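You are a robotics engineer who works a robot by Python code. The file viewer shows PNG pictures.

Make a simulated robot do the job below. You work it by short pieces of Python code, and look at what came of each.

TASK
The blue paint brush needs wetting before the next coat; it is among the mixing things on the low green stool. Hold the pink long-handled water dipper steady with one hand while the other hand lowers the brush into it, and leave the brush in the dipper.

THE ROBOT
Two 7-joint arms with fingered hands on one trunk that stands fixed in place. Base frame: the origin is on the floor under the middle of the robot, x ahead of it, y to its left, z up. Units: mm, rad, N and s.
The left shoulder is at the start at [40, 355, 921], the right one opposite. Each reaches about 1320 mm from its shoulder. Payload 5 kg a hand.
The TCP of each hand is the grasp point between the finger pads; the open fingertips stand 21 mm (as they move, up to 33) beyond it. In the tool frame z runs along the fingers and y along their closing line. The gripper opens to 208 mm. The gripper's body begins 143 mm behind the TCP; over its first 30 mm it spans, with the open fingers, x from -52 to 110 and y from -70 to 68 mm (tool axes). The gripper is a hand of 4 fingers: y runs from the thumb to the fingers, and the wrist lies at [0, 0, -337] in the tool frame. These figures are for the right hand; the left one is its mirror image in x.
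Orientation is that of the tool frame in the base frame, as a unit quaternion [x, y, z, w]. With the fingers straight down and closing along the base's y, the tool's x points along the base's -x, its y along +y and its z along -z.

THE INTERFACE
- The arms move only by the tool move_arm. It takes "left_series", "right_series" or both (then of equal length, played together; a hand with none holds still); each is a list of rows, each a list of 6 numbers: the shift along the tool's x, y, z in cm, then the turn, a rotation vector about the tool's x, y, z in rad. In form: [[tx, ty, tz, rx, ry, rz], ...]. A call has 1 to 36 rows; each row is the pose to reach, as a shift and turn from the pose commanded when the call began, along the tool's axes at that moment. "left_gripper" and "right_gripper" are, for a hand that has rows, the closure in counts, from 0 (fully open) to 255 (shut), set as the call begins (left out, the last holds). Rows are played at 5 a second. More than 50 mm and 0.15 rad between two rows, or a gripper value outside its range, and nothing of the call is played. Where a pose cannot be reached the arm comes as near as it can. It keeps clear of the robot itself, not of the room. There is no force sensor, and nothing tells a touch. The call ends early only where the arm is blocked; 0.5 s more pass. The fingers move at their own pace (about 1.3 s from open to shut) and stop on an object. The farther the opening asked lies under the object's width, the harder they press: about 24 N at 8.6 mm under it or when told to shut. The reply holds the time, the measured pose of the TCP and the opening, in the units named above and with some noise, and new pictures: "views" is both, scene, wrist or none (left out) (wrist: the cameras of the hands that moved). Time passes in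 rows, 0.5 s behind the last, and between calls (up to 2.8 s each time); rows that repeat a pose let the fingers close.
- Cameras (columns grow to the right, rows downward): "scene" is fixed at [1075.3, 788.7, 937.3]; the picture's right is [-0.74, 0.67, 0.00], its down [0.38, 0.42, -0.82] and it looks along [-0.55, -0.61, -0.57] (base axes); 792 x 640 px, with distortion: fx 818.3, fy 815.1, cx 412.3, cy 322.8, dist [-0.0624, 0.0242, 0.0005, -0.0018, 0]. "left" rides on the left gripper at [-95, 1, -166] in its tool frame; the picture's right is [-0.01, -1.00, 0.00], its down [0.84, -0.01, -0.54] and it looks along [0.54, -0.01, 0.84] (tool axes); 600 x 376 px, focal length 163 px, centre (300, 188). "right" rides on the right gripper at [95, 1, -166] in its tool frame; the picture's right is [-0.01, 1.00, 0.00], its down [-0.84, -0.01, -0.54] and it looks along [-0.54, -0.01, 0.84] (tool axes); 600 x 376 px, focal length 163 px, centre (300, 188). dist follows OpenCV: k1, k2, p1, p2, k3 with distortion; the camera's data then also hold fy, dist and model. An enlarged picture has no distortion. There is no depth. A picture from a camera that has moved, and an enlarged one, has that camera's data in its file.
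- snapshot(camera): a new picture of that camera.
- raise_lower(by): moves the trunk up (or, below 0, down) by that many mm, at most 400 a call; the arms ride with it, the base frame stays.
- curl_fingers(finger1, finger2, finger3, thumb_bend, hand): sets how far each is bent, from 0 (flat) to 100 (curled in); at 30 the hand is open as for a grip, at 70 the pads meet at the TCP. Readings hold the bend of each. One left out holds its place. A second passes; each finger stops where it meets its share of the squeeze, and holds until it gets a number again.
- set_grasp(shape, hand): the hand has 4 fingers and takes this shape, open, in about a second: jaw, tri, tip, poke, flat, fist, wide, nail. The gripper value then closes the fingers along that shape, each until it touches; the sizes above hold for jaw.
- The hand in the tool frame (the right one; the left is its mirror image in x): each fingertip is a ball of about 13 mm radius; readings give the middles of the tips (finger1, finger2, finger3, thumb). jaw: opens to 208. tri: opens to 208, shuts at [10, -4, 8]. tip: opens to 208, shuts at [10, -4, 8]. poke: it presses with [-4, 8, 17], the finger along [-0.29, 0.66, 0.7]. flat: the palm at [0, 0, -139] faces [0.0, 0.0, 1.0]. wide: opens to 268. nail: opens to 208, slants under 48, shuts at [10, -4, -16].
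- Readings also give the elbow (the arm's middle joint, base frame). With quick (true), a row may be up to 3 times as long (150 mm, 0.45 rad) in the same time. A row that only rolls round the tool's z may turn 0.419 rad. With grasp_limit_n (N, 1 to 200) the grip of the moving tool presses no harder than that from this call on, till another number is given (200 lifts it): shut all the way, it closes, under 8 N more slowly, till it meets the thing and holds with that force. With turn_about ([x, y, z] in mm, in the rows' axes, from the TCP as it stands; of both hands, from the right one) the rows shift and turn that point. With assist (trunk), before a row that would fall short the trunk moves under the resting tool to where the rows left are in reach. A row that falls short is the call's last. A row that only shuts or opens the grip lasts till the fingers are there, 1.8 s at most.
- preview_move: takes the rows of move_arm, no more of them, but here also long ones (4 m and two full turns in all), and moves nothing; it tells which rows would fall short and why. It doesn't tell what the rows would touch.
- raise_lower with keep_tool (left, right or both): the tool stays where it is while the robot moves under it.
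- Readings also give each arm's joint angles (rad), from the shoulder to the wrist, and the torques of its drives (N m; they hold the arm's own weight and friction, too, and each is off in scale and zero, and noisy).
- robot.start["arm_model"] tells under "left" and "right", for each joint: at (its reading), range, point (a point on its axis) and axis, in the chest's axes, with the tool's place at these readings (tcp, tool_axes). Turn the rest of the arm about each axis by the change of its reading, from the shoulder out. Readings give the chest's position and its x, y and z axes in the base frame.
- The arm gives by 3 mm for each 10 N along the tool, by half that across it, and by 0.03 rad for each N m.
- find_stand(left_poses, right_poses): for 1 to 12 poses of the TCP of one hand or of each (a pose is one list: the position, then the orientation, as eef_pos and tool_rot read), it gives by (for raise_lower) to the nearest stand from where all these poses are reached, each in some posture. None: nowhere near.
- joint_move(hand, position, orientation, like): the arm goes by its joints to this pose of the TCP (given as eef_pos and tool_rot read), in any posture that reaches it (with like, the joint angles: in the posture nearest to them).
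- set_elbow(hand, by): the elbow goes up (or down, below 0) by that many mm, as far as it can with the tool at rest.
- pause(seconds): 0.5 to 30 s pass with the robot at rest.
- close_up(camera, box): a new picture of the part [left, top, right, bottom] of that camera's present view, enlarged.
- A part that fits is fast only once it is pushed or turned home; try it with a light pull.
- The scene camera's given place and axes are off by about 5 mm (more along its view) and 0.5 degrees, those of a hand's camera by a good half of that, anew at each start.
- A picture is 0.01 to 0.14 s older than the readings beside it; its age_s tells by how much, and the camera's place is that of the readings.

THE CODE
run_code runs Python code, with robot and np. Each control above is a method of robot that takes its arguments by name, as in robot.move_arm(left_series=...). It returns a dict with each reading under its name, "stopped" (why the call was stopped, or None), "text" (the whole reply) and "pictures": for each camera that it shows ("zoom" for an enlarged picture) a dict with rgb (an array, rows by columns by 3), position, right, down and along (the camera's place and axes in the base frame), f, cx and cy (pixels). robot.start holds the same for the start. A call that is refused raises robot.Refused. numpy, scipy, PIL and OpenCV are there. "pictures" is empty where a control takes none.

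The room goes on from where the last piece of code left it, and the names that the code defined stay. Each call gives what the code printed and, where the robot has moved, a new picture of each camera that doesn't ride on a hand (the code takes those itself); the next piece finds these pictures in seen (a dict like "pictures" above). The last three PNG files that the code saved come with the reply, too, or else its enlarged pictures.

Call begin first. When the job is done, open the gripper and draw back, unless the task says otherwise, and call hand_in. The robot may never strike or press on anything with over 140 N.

Request:
begin()

```text
The code runs in /workdir/runs/start0.
t: 0.0
left_eef_pos: [703.5, 613.5, 563.6]
left_tool_rot: [-0.166, 0.986, 0.001, 0.0]
left_grip_width: 207.8
left_shape: jaw
left_bend: [30.0, 30.0, 30.0, 30.0]
left_fingertips: [[-28.9, 117.4, 8.5], [29.1, 116.1, 8.3], [29.2, -116.9, 7.8], [-28.9, -116.8, 7.6]]
left_joint angles: [1.012, 1.038, -0.728, 1.67, -1.862, 1.862, -0.78]
left_joint torques: [48.44, 30.19, 29.42, 9.13, -0.29, 0.36, 0.98]
left_elbow: [282.8, 783.1, 777.2]
right_eef_pos: [717.1, 0.4, 604.6]
right_tool_rot: [-0.167, 0.986, 0.0, 0.0]
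right_grip_width: 208.0
right_shape: jaw
right_bend: [30.0, 30.0, 30.0, 30.0]
right_fingertips: [[29.6, 115.8, 8.6], [-28.7, 115.7, 9.6], [-28.9, -115.5, 8.3], [29.3, -116.8, 8.0]]
right_joint angles: [1.381, 0.175, -1.161, 1.51, -1.874, 1.901, 2.463]
right_joint torques: [55.12, -5.74, 21.47, 6.95, 0.04, 0.23, 0.61]
right_elbow: [532.3, -410.1, 798.2]
trunk travel left (down, up): [-300.0, 321.0]
chest position: [20.0, 1.0, 922.1]
chest axes: [[0.9968, 0.0, -0.0796], [0.0, 1.0, 0.0], [0.0796, 0.0, 0.9968]]
at 0 s; pictures: scene
```

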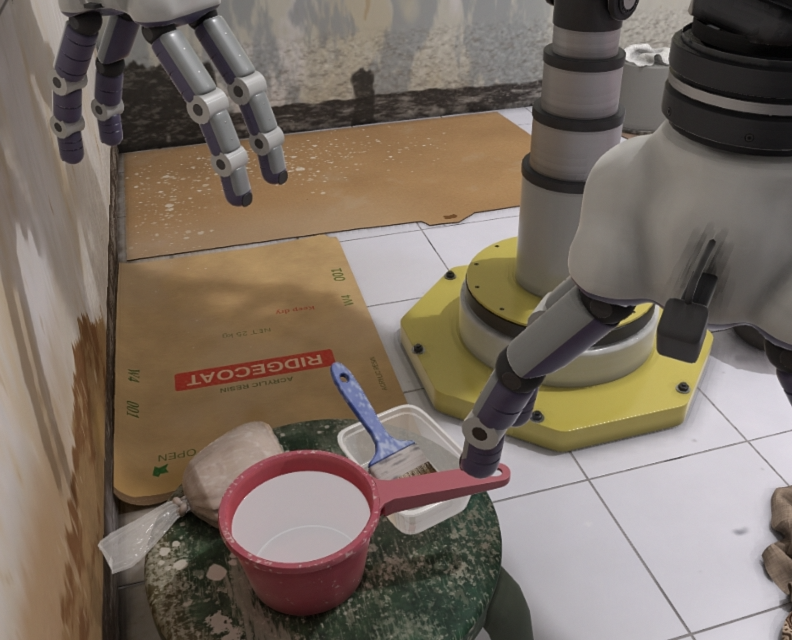

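```python
import json
from PIL import Image
print(robot.start.keys())
print(json.dumps(robot.start['arm_model'],default=str))
for k,v in robot.start['pictures'].items():
    print(k,{a:b for a,b in v.items() if a!='rgb'})
def save(p,name,s=1):
    im=Image.fromarray(np.asarray(p['rgb']).astype(np.uint8))
    if s!=1: im=im.resize((int(im.width*s),int(im.height*s)),Image.LANCZOS)
    im.save(name)
rl=robot.snapshot(camera='left'); rr=robot.snapshot(camera='right')
L0=rl['pictures']['left']; R0=rr['pictures']['right']
print({a:b for a,b in L0.items() if a!='rgb'})
print({a:b for a,b in R0.items() if a!='rgb'})
save(L0,'l.png',2); save(R0,'r.png',2)
z=robot.close_up(camera='scene',box=[180,340,540,640])
Z0=z['pictures']['zoom']; print({a:b for a,b in Z0.items() if a!='rgb'}, Z0['rgb'].shape)
save(Z0,'z.png')
```

```text
dict_keys(['stopped', 'text', 't', 'left_eef_pos', 'left_tool_rot', 'left_grip_width', 'left_shape', 'left_bend', 'left_fingertips', 'left_joint angles', 'left_joint torques', 'left_elbow', 'right_eef_pos', 'right_tool_rot', 'right_grip_width', 'right_shape', 'right_bend', 'right_fingertips', 'right_joint angles', 'right_joint torques', 'right_elbow', 'trunk travel left (down, up)', 'chest position', 'chest axes', 'pictures', 'arm_model'])
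{"left": {"at": [1.01194, 1.03865, -0.72745, 1.6708, -1.86209, 1.86192, -0.77964], "range": [[-1.15192, 2.96706], [-0.40143, 2.56563], [-2.56563, 2.56563], [0.03491, 2.51327], [-2.86234, 2.86234], [-2.00713, 2.00713], [-3.00197, 3.00197]], "point": [[20.0, 268.6, 0.0], [20.0, 355.3, 0.0], [85.8, 487.1, -41.1], [272.0, 781.9, -124.9], [416.8, 749.1, -80.2], [683.7, 614.2, 33.2], [688.1, 614.2, -21.6]], "axis": [[0.0, -1.0, 0.0], [0.5303, 0.0, 0.8478], [-0.4301, -0.8617, 0.269], [0.193, -0.3789, -0.9051], [-0.8345, 0.4217, -0.3545], [0.4389, 0.8979, 0.035], [-0.0796, 0.0, 0.9968]], "slides": [false, false, false, false, false, false, false], "tcp": [710.6, 614.2, -302.9], "tool_axes": [[-0.9413, -0.3291, -0.0752], [-0.328, 0.9443, -0.0262], [0.0796, 0.0, -0.9968]]}, "right": {"at": [1.38056, 0.17506, -1.16082, 1.50919, -1.87483, 1.90154, 2.46353], "range": [[-1.15192, 2.96706], [-0.40143, 2.56563], [-2.56563, 2.56563], [0.03491, 2.51327], [-2.86234, 2.86234], [-2.00713, 2.00713], [-3.00197, 3.00197]], "point": [[20.0, -268.6, 0.0], [20.0, -355.3, 0.0], [167.8, -381.9, -28.5], [521.4, -410.5, -81.5], [600.6, -285.0, -36.7], [693.8, -0.1, 74.9], [698.1, -0.1, 20.1]], "axis": [[0.0, -1.0, 0.0], [-0.1892, 0.0, -0.9819], [0.9669, -0.1742, -0.1863], [0.1053, -0.3924, 0.9137], [0.2913, 0.8907, 0.349], [-0.9388, 0.3364, -0.0749], [0.0795, 0.0, -0.9968]], "slides": [false, false, false, false, false, false, false], "tcp": [720.6, -0.1, -261.2], "tool_axes": [[-0.9414, -0.3288, -0.0751], [-0.3278, 0.9444, -0.0261], [0.0795, 0.0, -0.9968]]}}
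scene {'position': array([1075.3,  788.7,  937.3]), 'right': array([-0.7416,  0.6708,  0.    ]), 'down': array([ 0.379 ,  0.4191, -0.825 ]), 'along': array([-0.5534, -0.6119, -0.5651]), 'f': 818.3, 'cx': 412.3, 'cy': 322.8, 'fy': 815.1, 'dist': array([-0.0624,  0.0242,  0.0005, -0.0018,  0.    ]), 'model': 'radial', 'age_s': 0.102}
right {'position': array([627.2, -31.1, 771. ]), 'right': array([-3.150e-01,  9.491e-01,  1.000e-04]), 'down': array([0.8001, 0.2655, 0.5379]), 'along': array([ 0.5105,  0.1695, -0.843 ]), 'f': 163.4, 'cx': 300.0, 'cy': 188.0, 'age_s': 0.106}
left {'position': array([794.3, 647. , 729.8]), 'right': array([ 3.428e-01, -9.394e-01,  4.000e-04]), 'down': array([-0.792 , -0.2887,  0.538 ]), 'along': array([-0.5052, -0.1847, -0.843 ]), 'f': 163.4, 'cx': 300.0, 'cy': 188.0, 'age_s': 0.1}
{'position': array([794.3, 647. , 729.8]), 'right': array([ 3.428e-01, -9.394e-01,  4.000e-04]), 'down': array([-0.792 , -0.2887,  0.538 ]), 'along': array([-0.5052, -0.1847, -0.843 ]), 'f': 163.4, 'cx': 300.0, 'cy': 188.0, 'age_s': 0.1}
{'position': array([627.2, -31.1, 771. ]), 'right': array([-3.150e-01,  9.491e-01,  1.000e-04]), 'down': array([0.8001, 0.2655, 0.5379]), 'along': array([ 0.5105,  0.1695, -0.843 ]), 'f': 163.4, 'cx': 300.0, 'cy': 188.0, 'age_s': 0.106}
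{'position': array([1075.3,  788.7,  937.3]), 'right': array([-0.7416,  0.6708,  0.    ]), 'down': array([ 0.379 ,  0.4191, -0.825 ]), 'along': array([-0.5534, -0.6119, -0.5651]), 'f': 1713.7, 'cx': 506.3, 'cy': -36.2, 'age_s': 0.102} (639, 792, 3)
at 0 s; pictures: l.png, r.png, z.png
```

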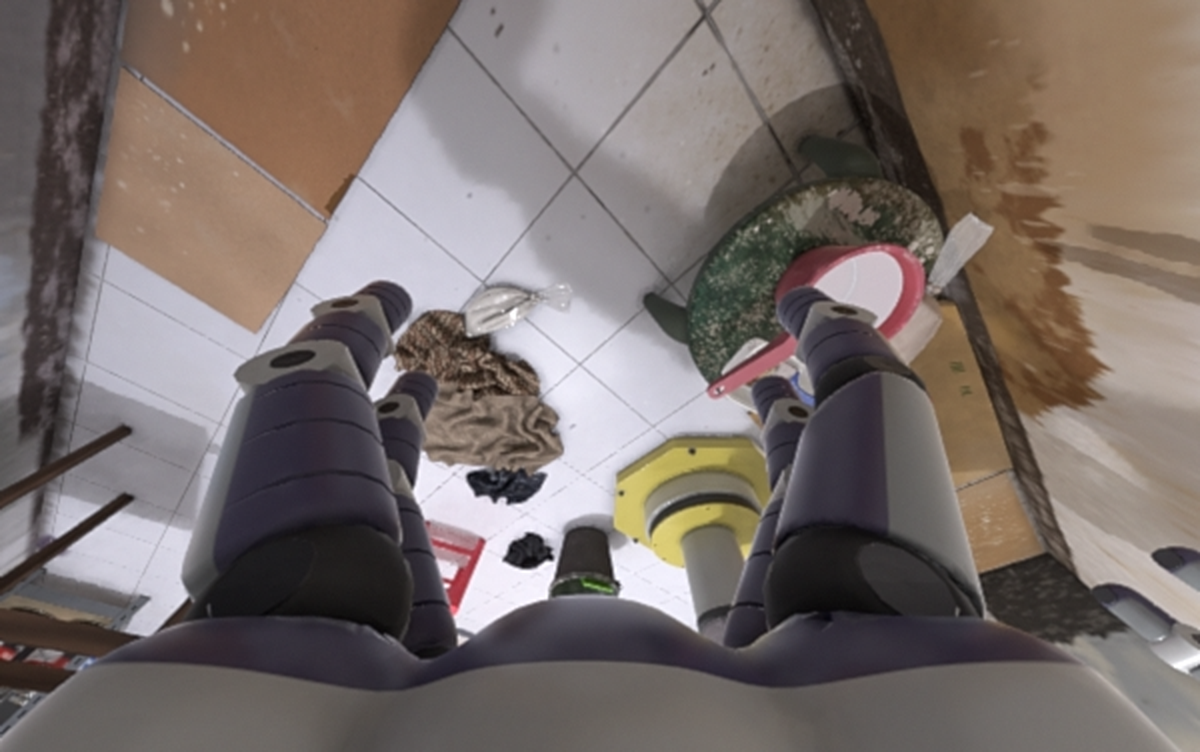

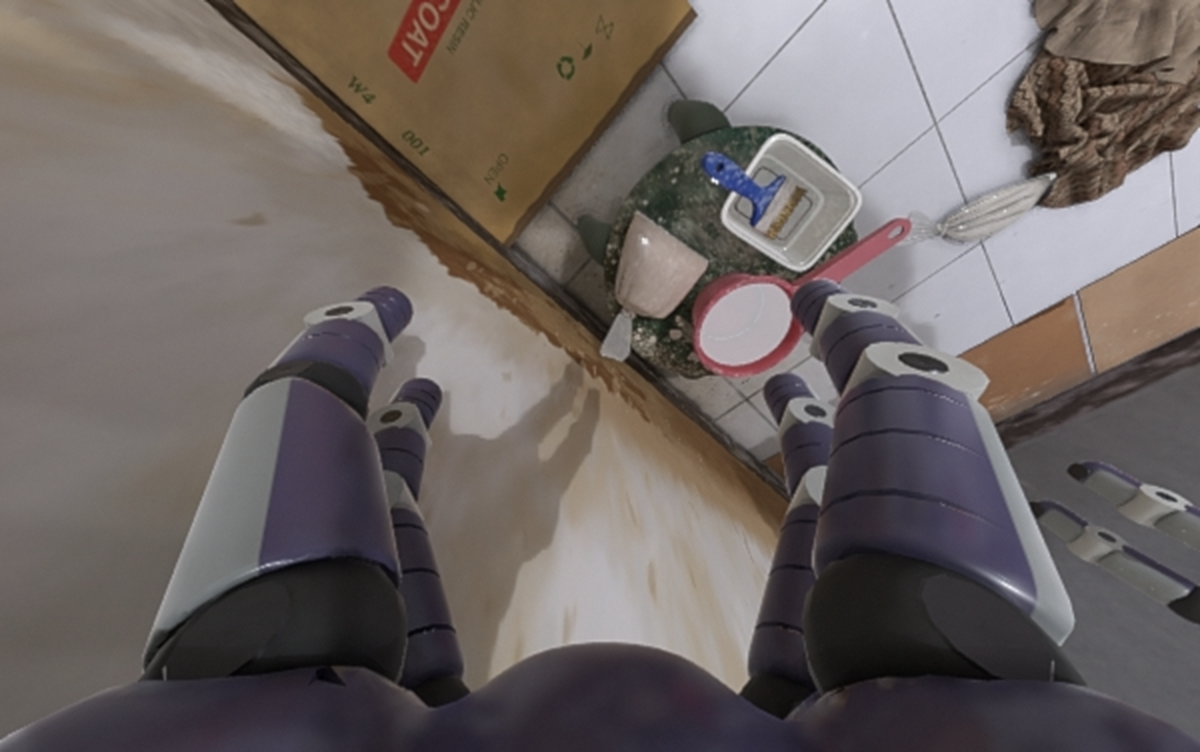

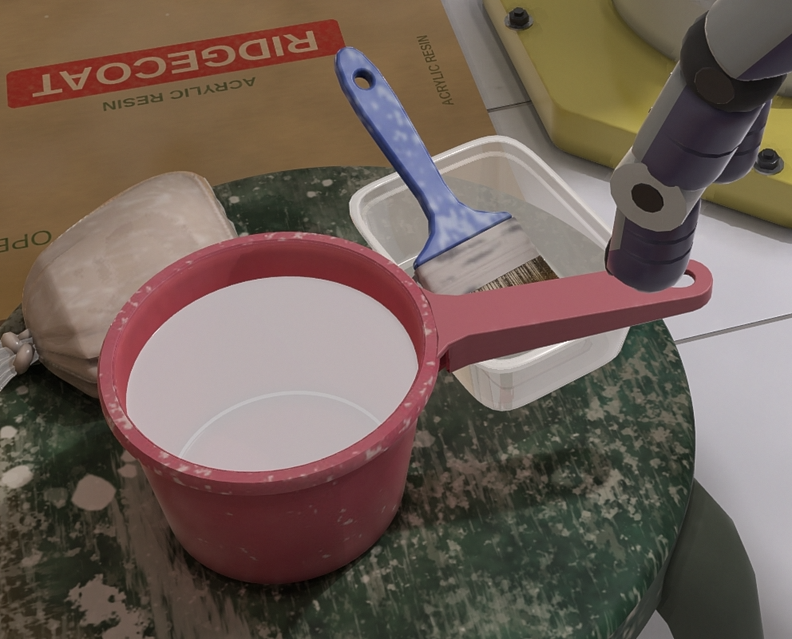

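```python
ZR=robot.close_up(camera='right',box=[290,50,470,200])['pictures']['zoom']
ZL=robot.close_up(camera='left',box=[330,80,510,230])['pictures']['zoom']
for Z in (ZR,ZL): print({a:b for a,b in Z.items() if a!='rgb'}, Z['rgb'].shape)
save(ZR,'zr.png',2); save(ZL,'zl.png',2)
```

```text
{'position': array([627.2, -31.1, 771. ]), 'right': array([-3.150e-01,  9.491e-01,  1.000e-04]), 'down': array([0.8001, 0.2655, 0.5379]), 'along': array([ 0.5105,  0.1695, -0.843 ]), 'f': 409.5, 'cx': 99.5, 'cy': 345.9, 'age_s': 0.106} (376, 600, 3)
{'position': array([794.3, 647. , 729.8]), 'right': array([ 3.428e-01, -9.394e-01,  4.000e-04]), 'down': array([-0.792 , -0.2887,  0.538 ]), 'along': array([-0.5052, -0.1847, -0.843 ]), 'f': 409.5, 'cx': -0.8, 'cy': 270.7, 'age_s': 0.1} (376, 600, 3)
at 0 s; pictures: zr.png, zl.png
```

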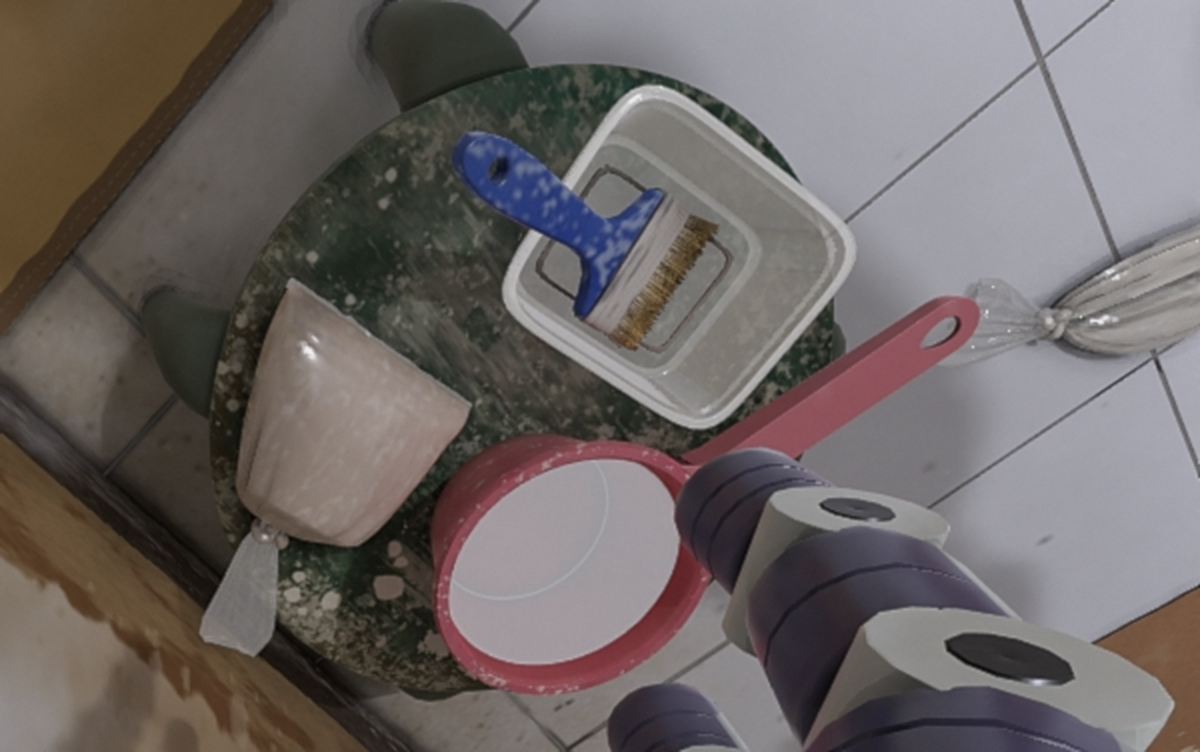

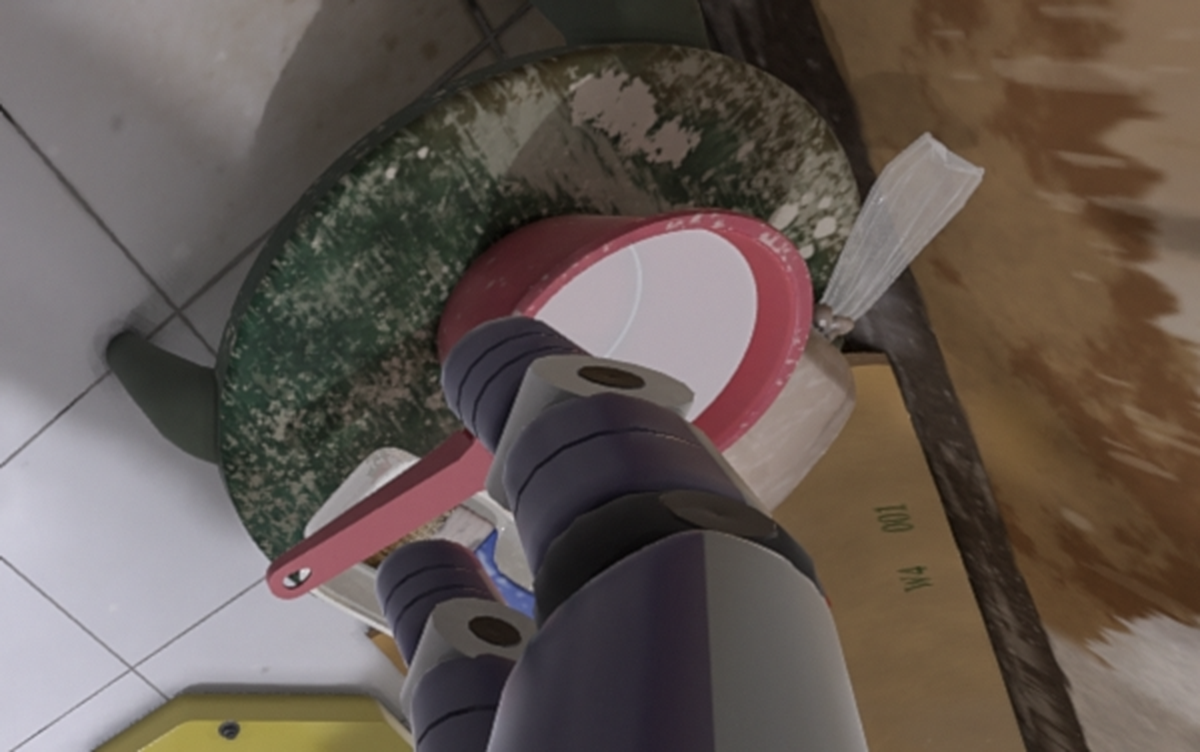

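```python
import cv2
from scipy.spatial.transform import Rotation as Rot
from scipy.optimize import least_squares
np.set_printoptions(precision=3,suppress=True)
def ray(P,u,v):
    fx=P['f']; fy=P.get('fy',fx)
    if 'dist' in P and P['dist'] is not None:
        K=np.array([[fx,0,P['cx']],[0,fy,P['cy']],[0,0,1.]])
        x,y=cv2.undistortPoints(np.array([[[u,v]]],float),K,np.array(P['dist'],float))[0,0]
    else:
        x=(u-P['cx'])/fx; y=(v-P['cy'])/fy
    d=np.array(P['along'])+x*np.array(P['right'])+y*np.array(P['down'])
    return np.array(P['position'],float), d/np.linalg.norm(d)
def proj(P,X):
    X=np.atleast_2d(X)-np.array(P['position'])
    x=X@np.array(P['right']); y=X@np.array(P['down']); z=X@np.array(P['along'])
    x=x/z;y=y/z
    fx=P['f']; fy=P.get('fy',fx)
    if 'dist' in P and P['dist'] is not None:
        k1,k2,p1,p2,k3=P['dist']; r2=x*x+y*y
        s=1+k1*r2+k2*r2*r2+k3*r2**3
        x,y=x*s+2*p1*x*y+p2*(r2+2*x*x), y*s+p1*(r2+2*y*y)+2*p2*x*y
    return np.stack([x*fx+P['cx'],y*fy+P['cy']],-1)
def tri(*obs):
    A=np.zeros((3,3));b=np.zeros(3);rs=[]
    for P,u,v in obs:
        o,d=ray(P,u,v); M=np.eye(3)-np.outer(d,d); A+=M;b+=M@o; rs.append((o,M))
    X=np.linalg.solve(A,b)
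    return X,[round(float(np.linalg.norm(M@(X-o))),1) for o,M in rs]
def onz(P,u,v,z):
    o,d=ray(P,u,v); return o+d*(z-o[2])/d[2]
print('dipper hole',tri((Z0,683,280),(ZR,941/2,332/2),(ZL,297/2,577/2)))
print('brush hole',tri((Z0,364,79),(ZR,498/2,168/2)))
print('brush tip',tri((Z0,346,47),(ZR,462/2,140/2)))
print('brush shoulder A',tri((Z0,512,214),(ZR,664/2,191/2)))
print('brush shoulder B',tri((Z0,415,269),(ZR,582/2,320/2)))
print('ferrule A',tri((Z0,541,254),(ZR,692/2,214/2)))
print('knot',tri((Z0,17,352),(ZR,268/2,533/2),(ZL,830/2,322/2)))
```

```text
dipper hole (array([574.14 , 368.069, 297.646]), [4.7, 2.5, 5.4])
brush hole (array([580.126, 111.572, 279.92 ]), [1.1, 1.1])
brush tip (array([575.557,  87.035, 288.269]), [0.3, 0.3])
brush shoulder A (array([555.525, 221.213, 227.682]), [1.5, 1.5])
brush shoulder B (array([627.96 , 215.865, 225.171]), [0.9, 0.9])
ferrule A (array([558.204, 249.324, 216.169]), [1.1, 1.1])
knot (array([823.979,  88.243, 202.634]), [6.0, 0.8, 5.6])
at 0 s; pictures: none, as the robot has not moved
```

```python
def fitcircle(obs,x0,fixz=None):
    def res(p):
        r=[]
        for P,pts in obs:
            for u,v in pts:
                X=onz(P,u,v,p[2] if fixz is None else fixz); r.append(np.hypot(X[0]-p[0],X[1]-p[1])-p[3])
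        return r
    s=least_squares(res,x0); return s.x,np.round(s.fun,1)
h=lambda L:[(a/2,b/2) for a,b in L]
rimS=[(100,370),(112,325),(150,280),(200,250),(280,232),(350,242),(400,270),(430,305)]
rimR=h([(436,600),(445,640),(480,678),(540,694),(600,684),(660,650),(700,602),(620,441),(670,455)])
rimL=h([(700,209),(760,220),(800,255),(813,310),(795,370),(750,428)])
print('rim outer',fitcircle([(Z0,rimS),(ZR,rimR),(ZL,rimL)],[730,270,290,80]))
watS=[(127,400),(140,355),(180,310),(230,285),(290,276),(350,288),(395,318),(416,360)]
watR=h([(449,590),(460,630),(490,655),(540,664),(600,648),(650,606),(678,550)])
watL=h([(690,229),(730,243),(752,275),(757,315),(745,360),(710,405)])
print('water',fitcircle([(Z0,watS),(ZR,watR),(ZL,watL)],[730,270,260,70]))
stS=[(300,166),(380,167),(240,178),(690,400),(695,470),(680,540),(650,600),(670,345)]
stR=h([(590,64),(500,75),(400,115),(300,195),(240,290),(210,420),(225,530),(700,88),(780,160)])
stL=h([(620,44),(720,56),(800,100),(850,170),(500,70),(400,125),(300,210),(235,320),(220,420),(240,510)])
print('stool',fitcircle([(Z0,stS),(ZR,stR),(ZL,stL)],[700,230,180,200]))
print('tub corners')
print(tri((Z0,500,137),(ZR,650/2,88/2)))
print(tri((Z0,352,205),(ZR,505/2,290/2)))
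print(tri((Z0,500,378),(ZR,700/2,425/2)))
```

```text
rim outer (array([761.735, 263.304, 296.186,  84.865]), array([-3. , -4.1, -5.5, -5.6, -4.6, -3.8, -2.7,  0. ,  1. ,  0.5, -0. ,
       -0.5, -0.1,  0.9,  1.3,  3.9,  3.5, -2.7, -1. ,  1.8,  5.3,  7.6,
        7.6]))
water (array([763.263, 263.158, 277.49 ,  71.468]), array([-1.5, -4.5, -5.8, -5.6, -4.4, -2.4,  1. ,  4. ,  0.5,  1.1, -0. ,
       -1.4, -1.2, -1.1,  2.1, -2.5,  0.4,  2. ,  4.5,  7.6,  7.2]))
stool (array([711.018, 226.159, 176.28 , 211.819]), array([ 0.1, -2. , -2.2,  0.7,  3.2,  5.5,  7.2, -1.7,  0.2, -0.7,  0.1,
        1.9,  0.8, -1.7, -1.3,  2.7,  2.4, -1.5, -0.7,  1.5,  5.3, -1.8,
       -3.1, -0.3, -1.3, -6. , -7.3]))
tub corners
(array([523.374, 177.795, 244.283]), [3.9, 3.9])
(array([628.461, 158.364, 236.742]), [1.3, 1.3])
(array([655.978, 318.043, 236.584]), [1.4, 1.4])
at 0 s; pictures: none, as the robot has not moved
```

```python
S0=robot.start['pictures']['scene']
for uv in [(120,160),(118,300),(117,560),(116,630)]: print('S',onz(S0,*uv,0))
for uv in [(0,375),(105,475),(370,700)]: print('R',onz(ZR,uv[0]/2,uv[1]/2,0))
for uv in [(240,0),(510,250),(790,490)]: print('R0',onz(R0,uv[0]/2,uv[1]/2,0))
for uv in [(700,0),(850,340)]: print('L',onz(ZL,uv[0]/2,uv[1]/2,0))
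Z6=[[0,0,0,0,0,0]]
r=robot.move_arm(right_series=Z6*2,right_gripper=220,left_series=Z6*2,left_gripper=220)
print(r['text'])
r=robot.pause(seconds=1)
print(r['text'])
z=robot.close_up(camera='scene',box=[20,0,320,240])['pictures']['zoom']; save(z,'z.png')
p=robot.snapshot(camera='right')['pictures']['right']; save(p,'r.png',2)
```

```text
S [  222.643 -1415.803     0.   ]
S [ 563.578 -710.109    0.   ]
S [876.112 -62.006   0.   ]
S [929.779  45.764   0.   ]
R [ 830.789 -151.259    0.   ]
R [889.2 -38.7   0. ]
R [1043.946  309.779    0.   ]
R0 [ 593.947 -654.175    0.   ]
R0 [ 839.152 -173.675    0.   ]
R0 [1340.74   926.521    0.   ]
L [984.325 160.632   0.   ]
L [ 828.74 -169.35    0.  ]
t: 3.8
left_eef_pos: [703.6, 613.5, 563.6]
left_tool_rot: [-0.166, 0.986, 0.001, 0.0]
left_grip_width: 28.1
left_shape: jaw
left_bend: [65.0, 65.0, 65.0, 65.0]
left_fingertips: [[-28.6, 25.8, 8.1], [29.2, 25.9, 8.6], [29.2, -26.1, 8.2], [-29.0, -27.3, 7.7]]
left_joint angles: [1.012, 1.038, -0.728, 1.67, -1.862, 1.862, -0.78]
left_joint torques: [49.52, 29.93, 29.93, 10.51, -0.19, 0.24, 0.49]
left_elbow: [282.8, 783.1, 777.2]
right_eef_pos: [717.2, 0.4, 604.6]
right_tool_rot: [-0.167, 0.986, 0.0, 0.0]
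right_grip_width: 28.5
right_shape: jaw
right_bend: [65.0, 65.0, 65.0, 65.0]
right_fingertips: [[29.1, 27.1, 8.4], [-29.5, 27.0, 8.0], [-29.3, -26.4, 7.4], [29.2, -27.0, 8.1]]
right_joint angles: [1.381, 0.175, -1.161, 1.51, -1.874, 1.901, 2.463]
right_joint torques: [55.76, -5.98, 22.02, 7.49, 0.05, 0.23, 0.59]
right_elbow: [532.3, -410.1, 798.2]
left joints allow a turn about the tool's z of: [2.269, -3.84]
right joints allow a turn about the tool's z of: [0.524, -5.411]
trunk travel left (down, up): [-300.0, 321.0]
chest position: [20.0, 1.0, 922.1]
chest axes: [[0.9968, 0.0, -0.0797], [0.0, 1.0, 0.0], [0.0797, 0.0, 0.9968]]
t: 4.8
left_eef_pos: [703.5, 613.5, 563.6]
left_tool_rot: [-0.166, 0.986, 0.001, 0.0]
left_grip_width: 28.1
left_shape: jaw
left_bend: [65.0, 65.0, 65.0, 65.0]
left_fingertips: [[-28.6, 25.8, 8.1], [29.2, 25.9, 8.6], [29.2, -26.1, 8.2], [-29.0, -27.3, 7.7]]
left_joint angles: [1.012, 1.038, -0.728, 1.67, -1.862, 1.862, -0.78]
left_joint torques: [47.92, 30.34, 28.71, 9.35, -0.39, 0.4, 0.55]
left_elbow: [282.8, 783.1, 777.2]
right_eef_pos: [717.1, 0.5, 604.6]
right_tool_rot: [-0.167, 0.986, 0.0, 0.0]
right_grip_width: 28.5
right_shape: jaw
right_bend: [65.0, 65.0, 65.0, 64.0]
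right_fingertips: [[29.1, 27.1, 8.4], [-29.5, 27.0, 8.0], [-29.3, -26.4, 7.4], [29.2, -27.0, 8.1]]
right_joint angles: [1.381, 0.175, -1.161, 1.51, -1.874, 1.901, 2.463]
right_joint torques: [55.1, -6.14, 21.78, 6.71, 0.08, 0.15, 0.54]
right_elbow: [532.3, -410.1, 798.2]
trunk travel left (down, up): [-300.0, 321.0]
chest position: [20.0, 1.0, 922.1]
chest axes: [[0.9968, 0.0, -0.0797], [0.0, 1.0, 0.0], [0.0797, 0.0, 0.9968]]
at 5 s; pictures: scene, z.png, r.png
```

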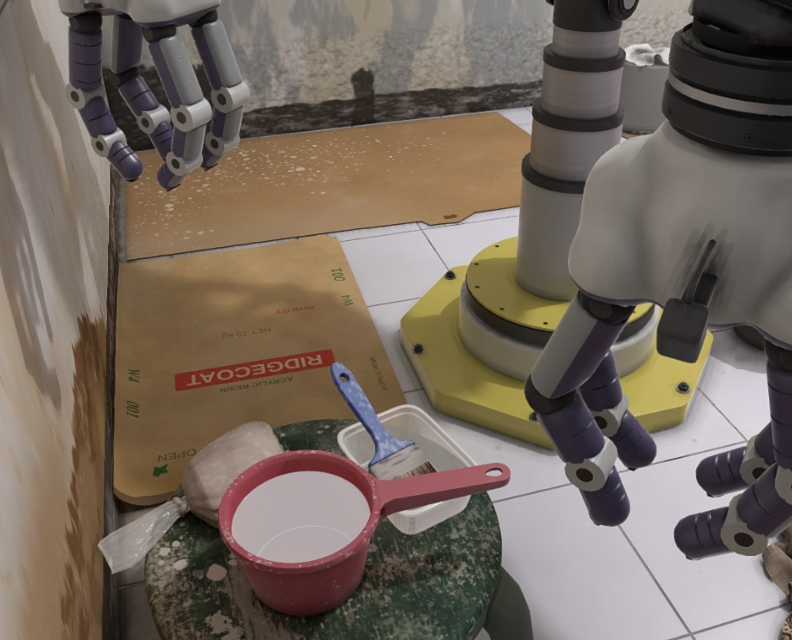

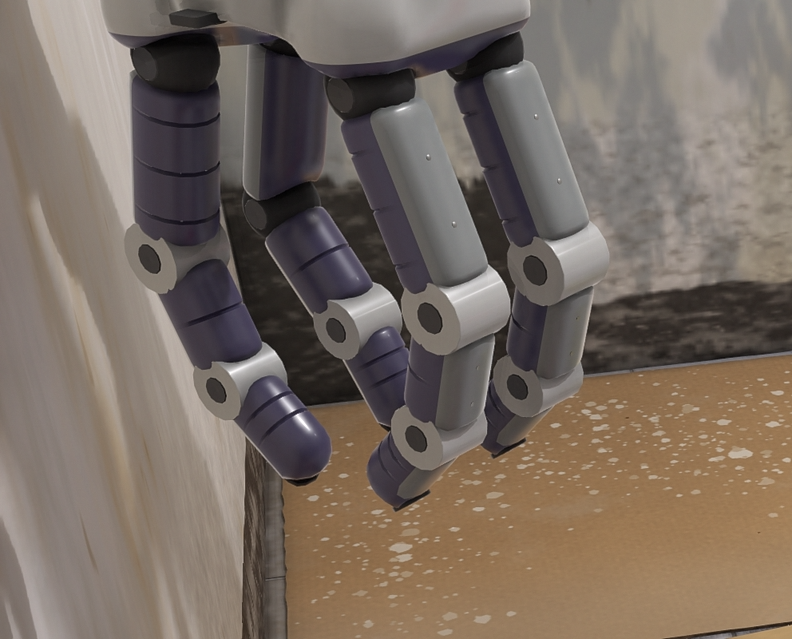

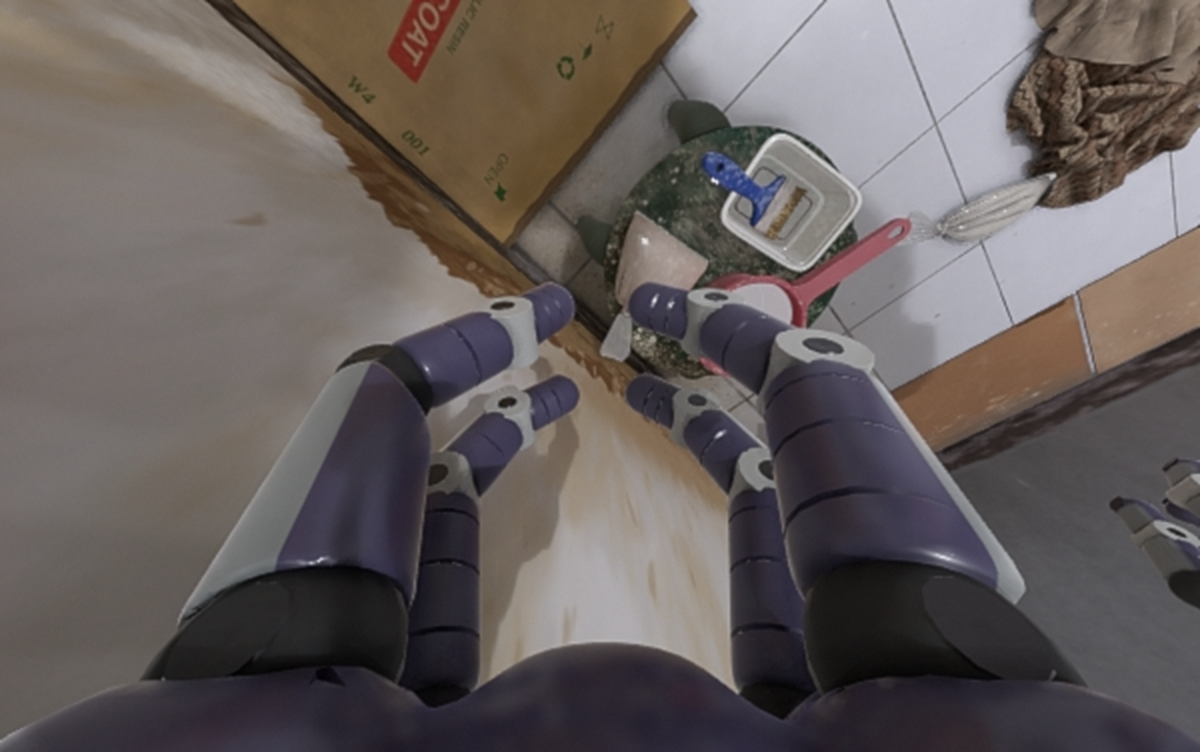

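```python
from scipy.spatial.transform import Slerp
last=r
CMD={h_:(np.array(r[h_+'_eef_pos'],float),Rot.from_quat(r[h_+'_tool_rot'])) for h_ in ('left','right')}
def unit(v): v=np.array(v,float); return v/np.linalg.norm(v)
def frame(x,z):
    z=unit(z); x=np.array(x,float); x=unit(x-z*(x@z)); return Rot.from_matrix(np.stack([x,np.cross(z,x),z],1))
def azel(az,el):
    az,el=np.radians([az,el]); return np.array([np.cos(az)*np.cos(el),np.sin(az)*np.cos(el),np.sin(el)])
def path(hand,wps,step=30,astep=0.1):
    p0,R0_=CMD[hand]; out=[]; p,R=p0,R0_
    for q,Q in wps:
        q=np.array(q,float); rv=(R.inv()*Q).as_rotvec()
        n=max(1,int(np.ceil(max(np.linalg.norm(q-p)/step,np.linalg.norm(rv)/astep))))
        for i in range(1,n+1): out.append((p+(q-p)*i/n,R*Rot.from_rotvec(rv*i/n)))
        p,R=q,Q
    return out
def rows(hand,poses):
    p0,R0_=CMD[hand]
    return [list(map(float,np.r_[R0_.inv().apply(p-p0)/10,(R0_.inv()*R).as_rotvec()])) for p,R in poses]
def brief(r,hands=('left','right')):
    print('t',r['t'],'stopped',r['stopped'])
    for h_ in hands:
        p=np.array(r[h_+'_eef_pos']); R=Rot.from_quat(r[h_+'_tool_rot'])
        print(h_,p,'err',p-CMD[h_][0],'rot',(CMD[h_][1].inv()*R).as_rotvec(),'w',r[h_+'_grip_width'],'elbow',r[h_+'_elbow'],'q',r[h_+'_joint angles'])
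def go(hand,wps,step=30,astep=0.1,grip=None,views=None,**kw):
    global last
    ps=path(hand,wps,step,astep)
    while ps:
        c,ps=ps[:36],ps[36:]
        a={hand+'_series':rows(hand,c)}
        if grip is not None: a[hand+'_gripper']=grip
        if views and not ps: a['views']=views
        r=robot.move_arm(**a,**kw); last=r
        CMD[hand]=c[-1]
        if r['stopped']:
            print('STOPPED',r['text']); break
    brief(r,(hand,)); return r
def prev(hand,wps,step=45,astep=0.14):
    ps=path(hand,wps,step,astep)
    if len(ps)>36: ps=[ps[int(i)] for i in np.linspace(0,len(ps)-1,36)]
    print(robot.preview_move(**{hand+'_series':rows(hand,ps)})['text'])
def snap(cam): return robot.snapshot(camera=cam)['pictures'][cam]
def zoom(cam,box): return robot.close_up(camera=cam,box=[int(b) for b in box])['pictures']['zoom']
bax=unit(np.array([580,111.5,280])-np.array([592,218.5,226.4])); print(bax,np.degrees(np.arcsin(bax[2])),np.degrees(np.arctan2(bax[1],bax[0])))
Rg=frame(bax,[0,0,-1]) 
zg=np.array([0,0,-1.])-bax*(-bax[2]); Rg=frame(bax,zg)
pg=np.array([582,130,271.])
print(Rg.as_matrix())
Rv=frame(azel(263.6,0),[0,0,-1])
prev('right',[([590,130,480],Rv),(pg-Rg.apply([0,0,120]),Rg),(pg,Rg)])
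Rrel=frame(azel(45,62),azel(45,-28)); prel=np.array([762,263,180])+azel(45,0)*15+azel(45,62)*180
print(robot.find_stand(right_poses=[list(pg)+list(Rg.as_quat()),list(prel)+list(Rrel.as_quat())])['text'])
```

```text
[-0.1   -0.89   0.446] 26.46475239648766 -96.39895662736892
[[-0.1   -0.994 -0.05 ]
 [-0.89   0.111 -0.443]
 [ 0.446  0.    -0.895]]
right hand would fall short: row 12, 13, 14, 15 (row 12: the arm would meet the robot's body; short by 5.0 mm and 0.017 rad; another posture of the arm reaches the last pose; with assist the robot looks for a place from which the rows are in reach)
right fingertips at the last pose, as now bent (base frame): [[552.0, 103.0, 277.0], [558.0, 155.0, 251.0], [612.0, 149.0, 251.0], [606.0, 97.0, 277.0]]
by: -300.0
at 5 s; pictures: scene
```

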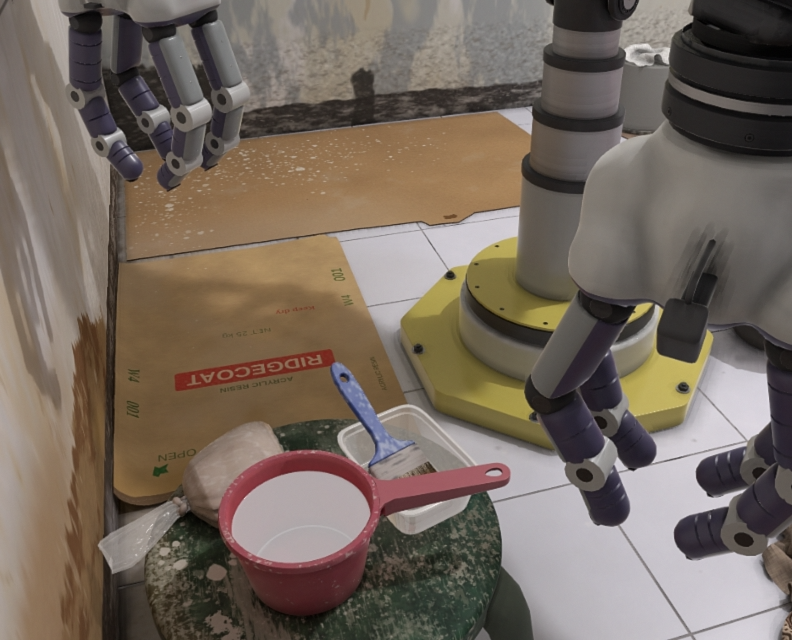

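```python
AM=robot.start['arm_model']
def fk(hand,q,rd=None):
    rd=rd or last
    m=AM[hand]; C=np.array(rd['chest axes']).T; c=np.array(rd['chest position'])
    R=np.eye(3); t=np.zeros(3); pts=[]
    for i in range(7):
        a=np.array(m['axis'][i]); p=np.array(m['point'][i]); pts.append(C@(R@p+t)+c)
        Ri=Rot.from_rotvec(unit(a)*(q[i]-m['at'][i])).as_matrix()
        t=R@(p-Ri@p)+t; R=R@Ri
    return C@(R@np.array(m['tcp'])+t)+c, Rot.from_matrix(C@R@np.array(m['tool_axes']).T), np.array(pts)
p,R,pts=fk('right',last['right_joint angles']); print(p,R.as_quat(),pts)
def iks(hand,p,R,n=60,rd=None,seed=0):
    rng=np.random.default_rng(seed); lo,hi=np.array(AM[hand]['range']).T; out=[]
    def res(q):
        a,A,_=fk(hand,q,rd); return np.r_[a-p,300*(A.inv()*R).as_rotvec()]
    for i in range(n):
        s=least_squares(res,rng.uniform(lo,hi),bounds=(lo,hi),max_nfev=60)
        if s.cost<1: out.append(s.x)
    return out
for nm,(p,R) in dict(grasp=(pg,Rg),rel=(prel,Rrel)).items():
    print(nm,robot.find_stand(right_poses=[list(p)+list(R.as_quat())])['text'])
    for q in iks('right',p,R,20): print(q,fk('right',q)[2][3])
```

```text
[717.142   1.345 604.643] [-0.168  0.986  0.     0.   ] [[  39.936 -267.6    920.506]
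 [  39.936 -354.3    920.506]
 [ 185.011 -380.891  880.381]
 [ 533.291 -409.467  799.515]
 [ 615.676 -283.898  837.918]
 [ 717.158    1.089  941.804]
 [ 717.086    1.13   886.836]]
grasp by: -300.0
[ 1.381 -0.401 -2.076  0.907 -1.571  1.567  1.484] [ 475.117 -125.307  781.709]
[ 0.958 -0.347 -1.337  0.908 -2.489  1.954  1.291] [ 404.956 -147.211  629.03 ]
[ 1.356 -0.389 -2.029  0.907 -1.628  1.596  1.483] [ 474.249 -130.228  771.347]
rel by: -200.0
[ 1.293 -0.097 -2.013  1.148 -0.07  -0.517 -2.975] [ 506.473 -271.415  729.308]
[ 0.92  -0.044 -1.408  1.148  0.06  -0.515  2.465] [ 421.835 -295.084  586.248]
at 5 s; pictures: scene
```

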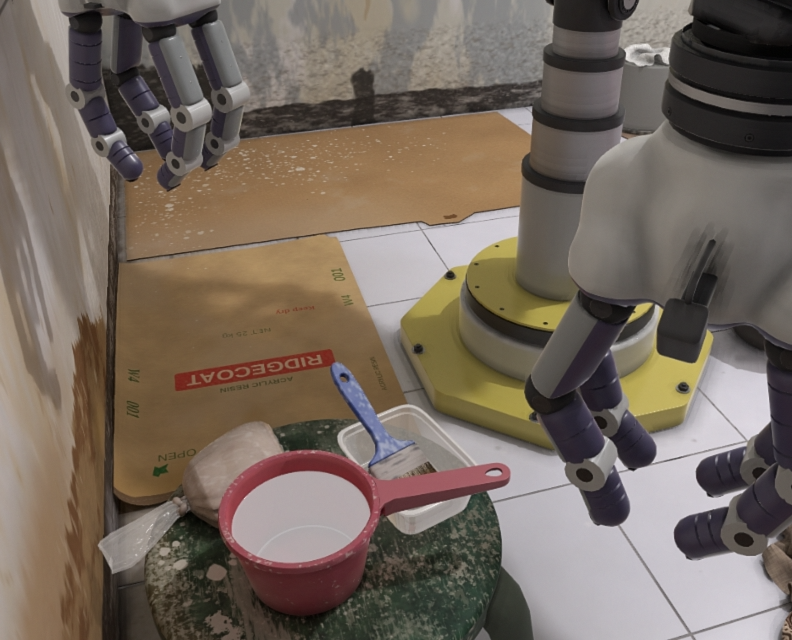

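```python
def sync(r,hands=('left','right')):
    global last; last=r
    for h_ in hands: CMD[h_]=(np.array(r[h_+'_eef_pos'],float),Rot.from_quat(r[h_+'_tool_rot']))
r=robot.raise_lower(by=-140); sync(r); print(r['text'])
prev('right',[([590,130,440],Rv),(pg-Rg.apply([0,0,120]),Rg),(pg,Rg)])
```

```text
t: 7.0
left_eef_pos: [704.7, 612.4, 423.4]
left_tool_rot: [-0.166, 0.986, 0.001, -0.002]
left_grip_width: 28.1
left_shape: jaw
left_bend: [65.0, 65.0, 65.0, 65.0]
left_fingertips: [[-28.6, 25.8, 8.1], [29.2, 25.9, 8.6], [29.2, -26.1, 8.2], [-29.0, -27.3, 7.7]]
left_joint angles: [1.134, 1.115, -0.745, 1.763, -1.805, 1.833, -0.735]
left_joint torques: [46.77, 31.68, 29.94, 8.63, -0.51, 0.65, 0.75]
left_elbow: [287.8, 799.8, 649.2]
right_eef_pos: [718.5, 0.5, 466.3]
right_tool_rot: [-0.166, 0.986, 0.002, 0.0]
right_grip_width: 28.5
right_shape: jaw
right_bend: [65.0, 65.0, 65.0, 64.0]
right_fingertips: [[29.1, 27.1, 8.4], [-29.5, 27.0, 8.0], [-29.3, -26.4, 7.4], [29.2, -27.0, 8.1]]
right_joint angles: [1.543, 0.209, -1.204, 1.607, -1.815, 1.88, 2.55]
right_joint torques: [55.81, -5.69, 23.47, 6.2, 0.26, 0.31, 0.49]
right_elbow: [569.7, -425.8, 663.2]
trunk travel left (down, up): [-160.0, 461.0]
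chest position: [56.7, 0.2, 783.3]
chest axes: [[0.9751, 0.0, -0.2219], [-0.0001, 1.0, -0.0002], [0.2219, 0.0002, 0.9751]]
right hand would fall short: row 13, 14, 15 (row 13: the arm would meet the robot's body; short by 20.0 mm and 0.122 rad; another posture of the arm reaches the last pose; with assist the robot looks for a place from which the rows are in reach)
right fingertips at the last pose, as now bent (base frame): [[551.0, 102.0, 274.0], [557.0, 154.0, 248.0], [610.0, 148.0, 248.0], [605.0, 96.0, 275.0]]
at 7 s; pictures: scene
```

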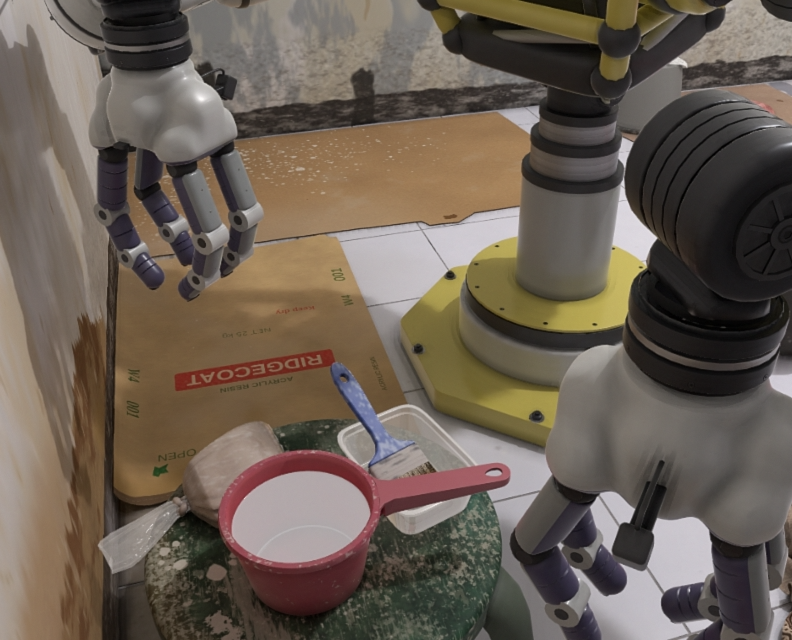

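```python
VW=[]
def look(cam,name=None):
    P=snap(cam); P['hand']=cam; P['tcp']=np.array(last[cam+'_eef_pos']); P['rot']=Rot.from_quat(last[cam+'_tool_rot']); VW.append(P)
    if name: save(P,name,2)
    return P
look('right'); look('left')
r=go('right',[([600,130,455],Rv)],grip=130)
P1=look('right','r.png')
c=proj(P1,[[590,180,250]])[0]; print(c)
Z1=zoom('right',[c[0]-80,max(0,c[1]-60),c[0]+80,c[1]+60]); save(Z1,'z.png',2)
```

```text
t 9.9 stopped None
right [598.5 127.8 453.5] err [-1.5 -2.2 -1.5] rot [ 0.006  0.008 -0.007] w 101.6 elbow [588.3, -335.7, 731.5] q [1.698, 0.035, -1.445, 1.67, -1.662, 1.712, 1.73]
[306.098 156.412]
at 10 s; pictures: scene, r.png, z.png
```

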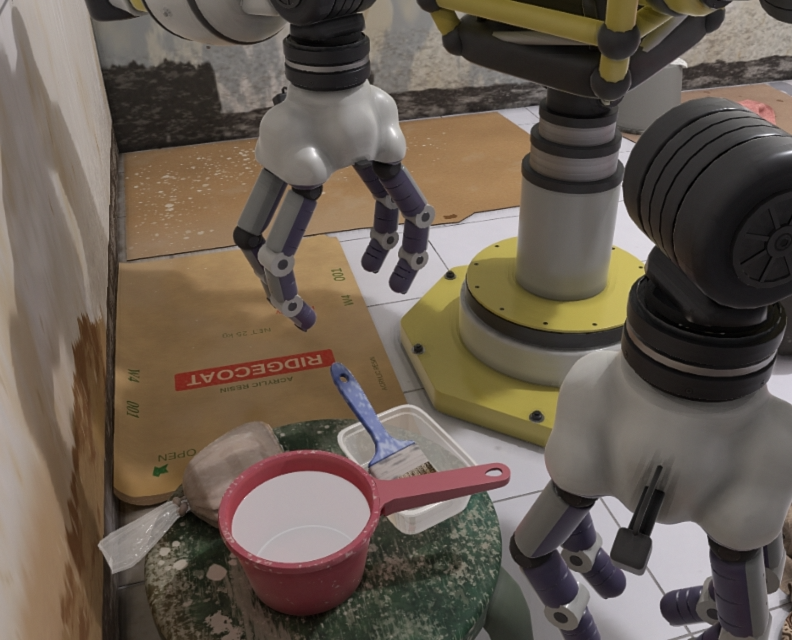

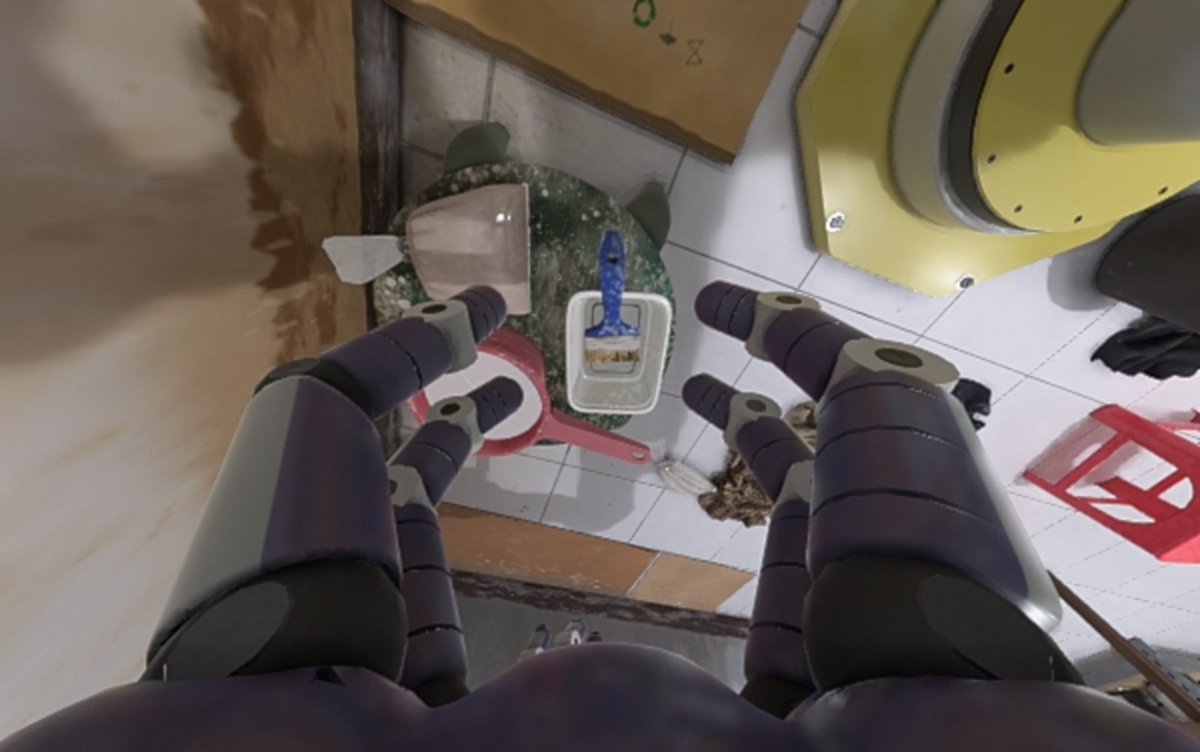

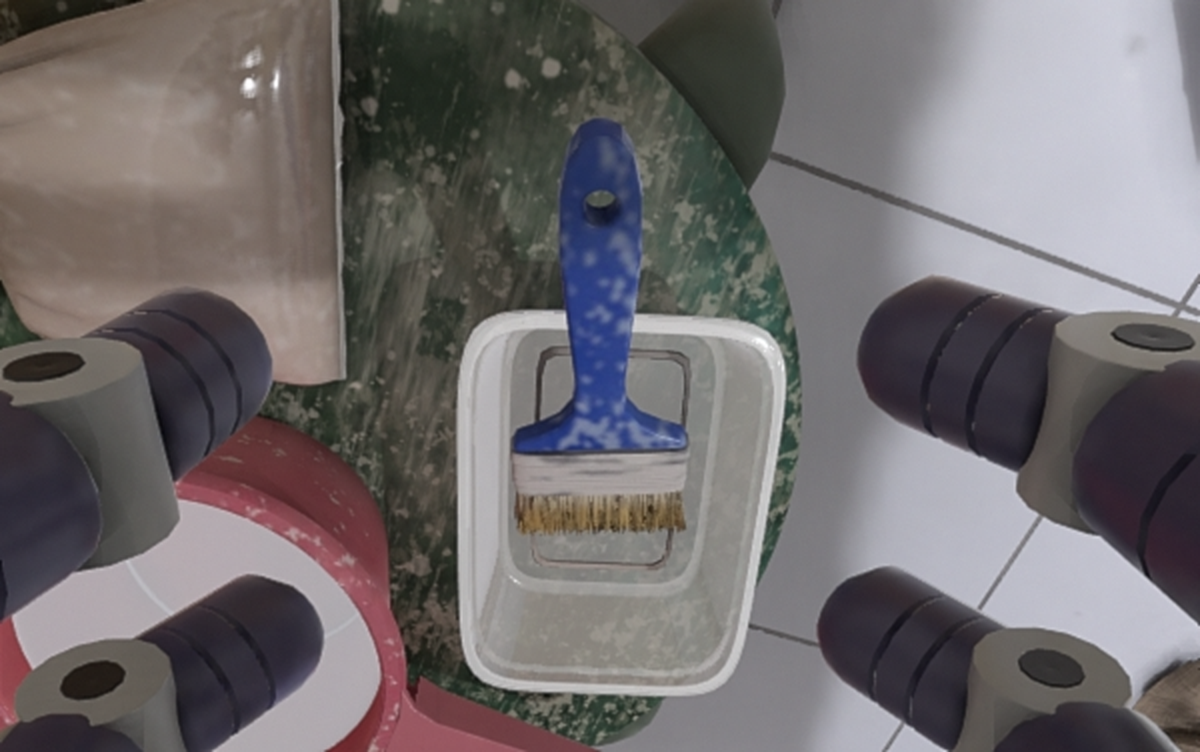

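```python
def zat(cam,X,w=70,hh=50):
    P=look(cam); c=proj(P,[X])[0]
    x0=np.clip(c[0]-w,0,600-2*w); y0=np.clip(c[1]-hh,0,376-2*hh)
    Z=zoom(cam,[x0,y0,x0+2*w,y0+2*hh]); Z['tcp']=P['tcp']; Z['rot']=P['rot']; Z['hand']=cam; return Z
Z1=zat('right',[588,180,245])
r=go('right',[([470,150,400],Rv)],grip=0); r=robot.pause(seconds=0.6); last=r
Z2=zat('right',[588,180,245]); save(Z2,'z2.png',2)
prev('right',[(pg-Rg.apply([0,0,110]),Rg)])
save(Z1,'z1.png',2)
```

```text
t 11.3 stopped None
right [466.3 146.8 397.2] err [-3.7 -3.2 -2.8] rot [ 0.01   0.007 -0.001] w 207.1 elbow [579.7, -304.4, 693.0] q [1.625, -0.024, -1.522, 1.88, -1.726, 1.684, 2.004]
right hand would fall short: row 4 (row 4: the arm would meet the robot's body; short by 32.0 mm and 0.122 rad; no clear posture reaches the last pose from here; it does with the tool turned by [0.209, 0.14, -0.087] rad about the base axes; with assist the robot looks for a place from which the rows are in reach)
right fingertips at the last pose, as now bent (base frame): [[467.0, 161.0, 373.0], [473.0, 213.0, 347.0], [705.0, 187.0, 347.0], [699.0, 135.0, 373.0]]
at 12 s; pictures: scene, z2.png, z1.png
```

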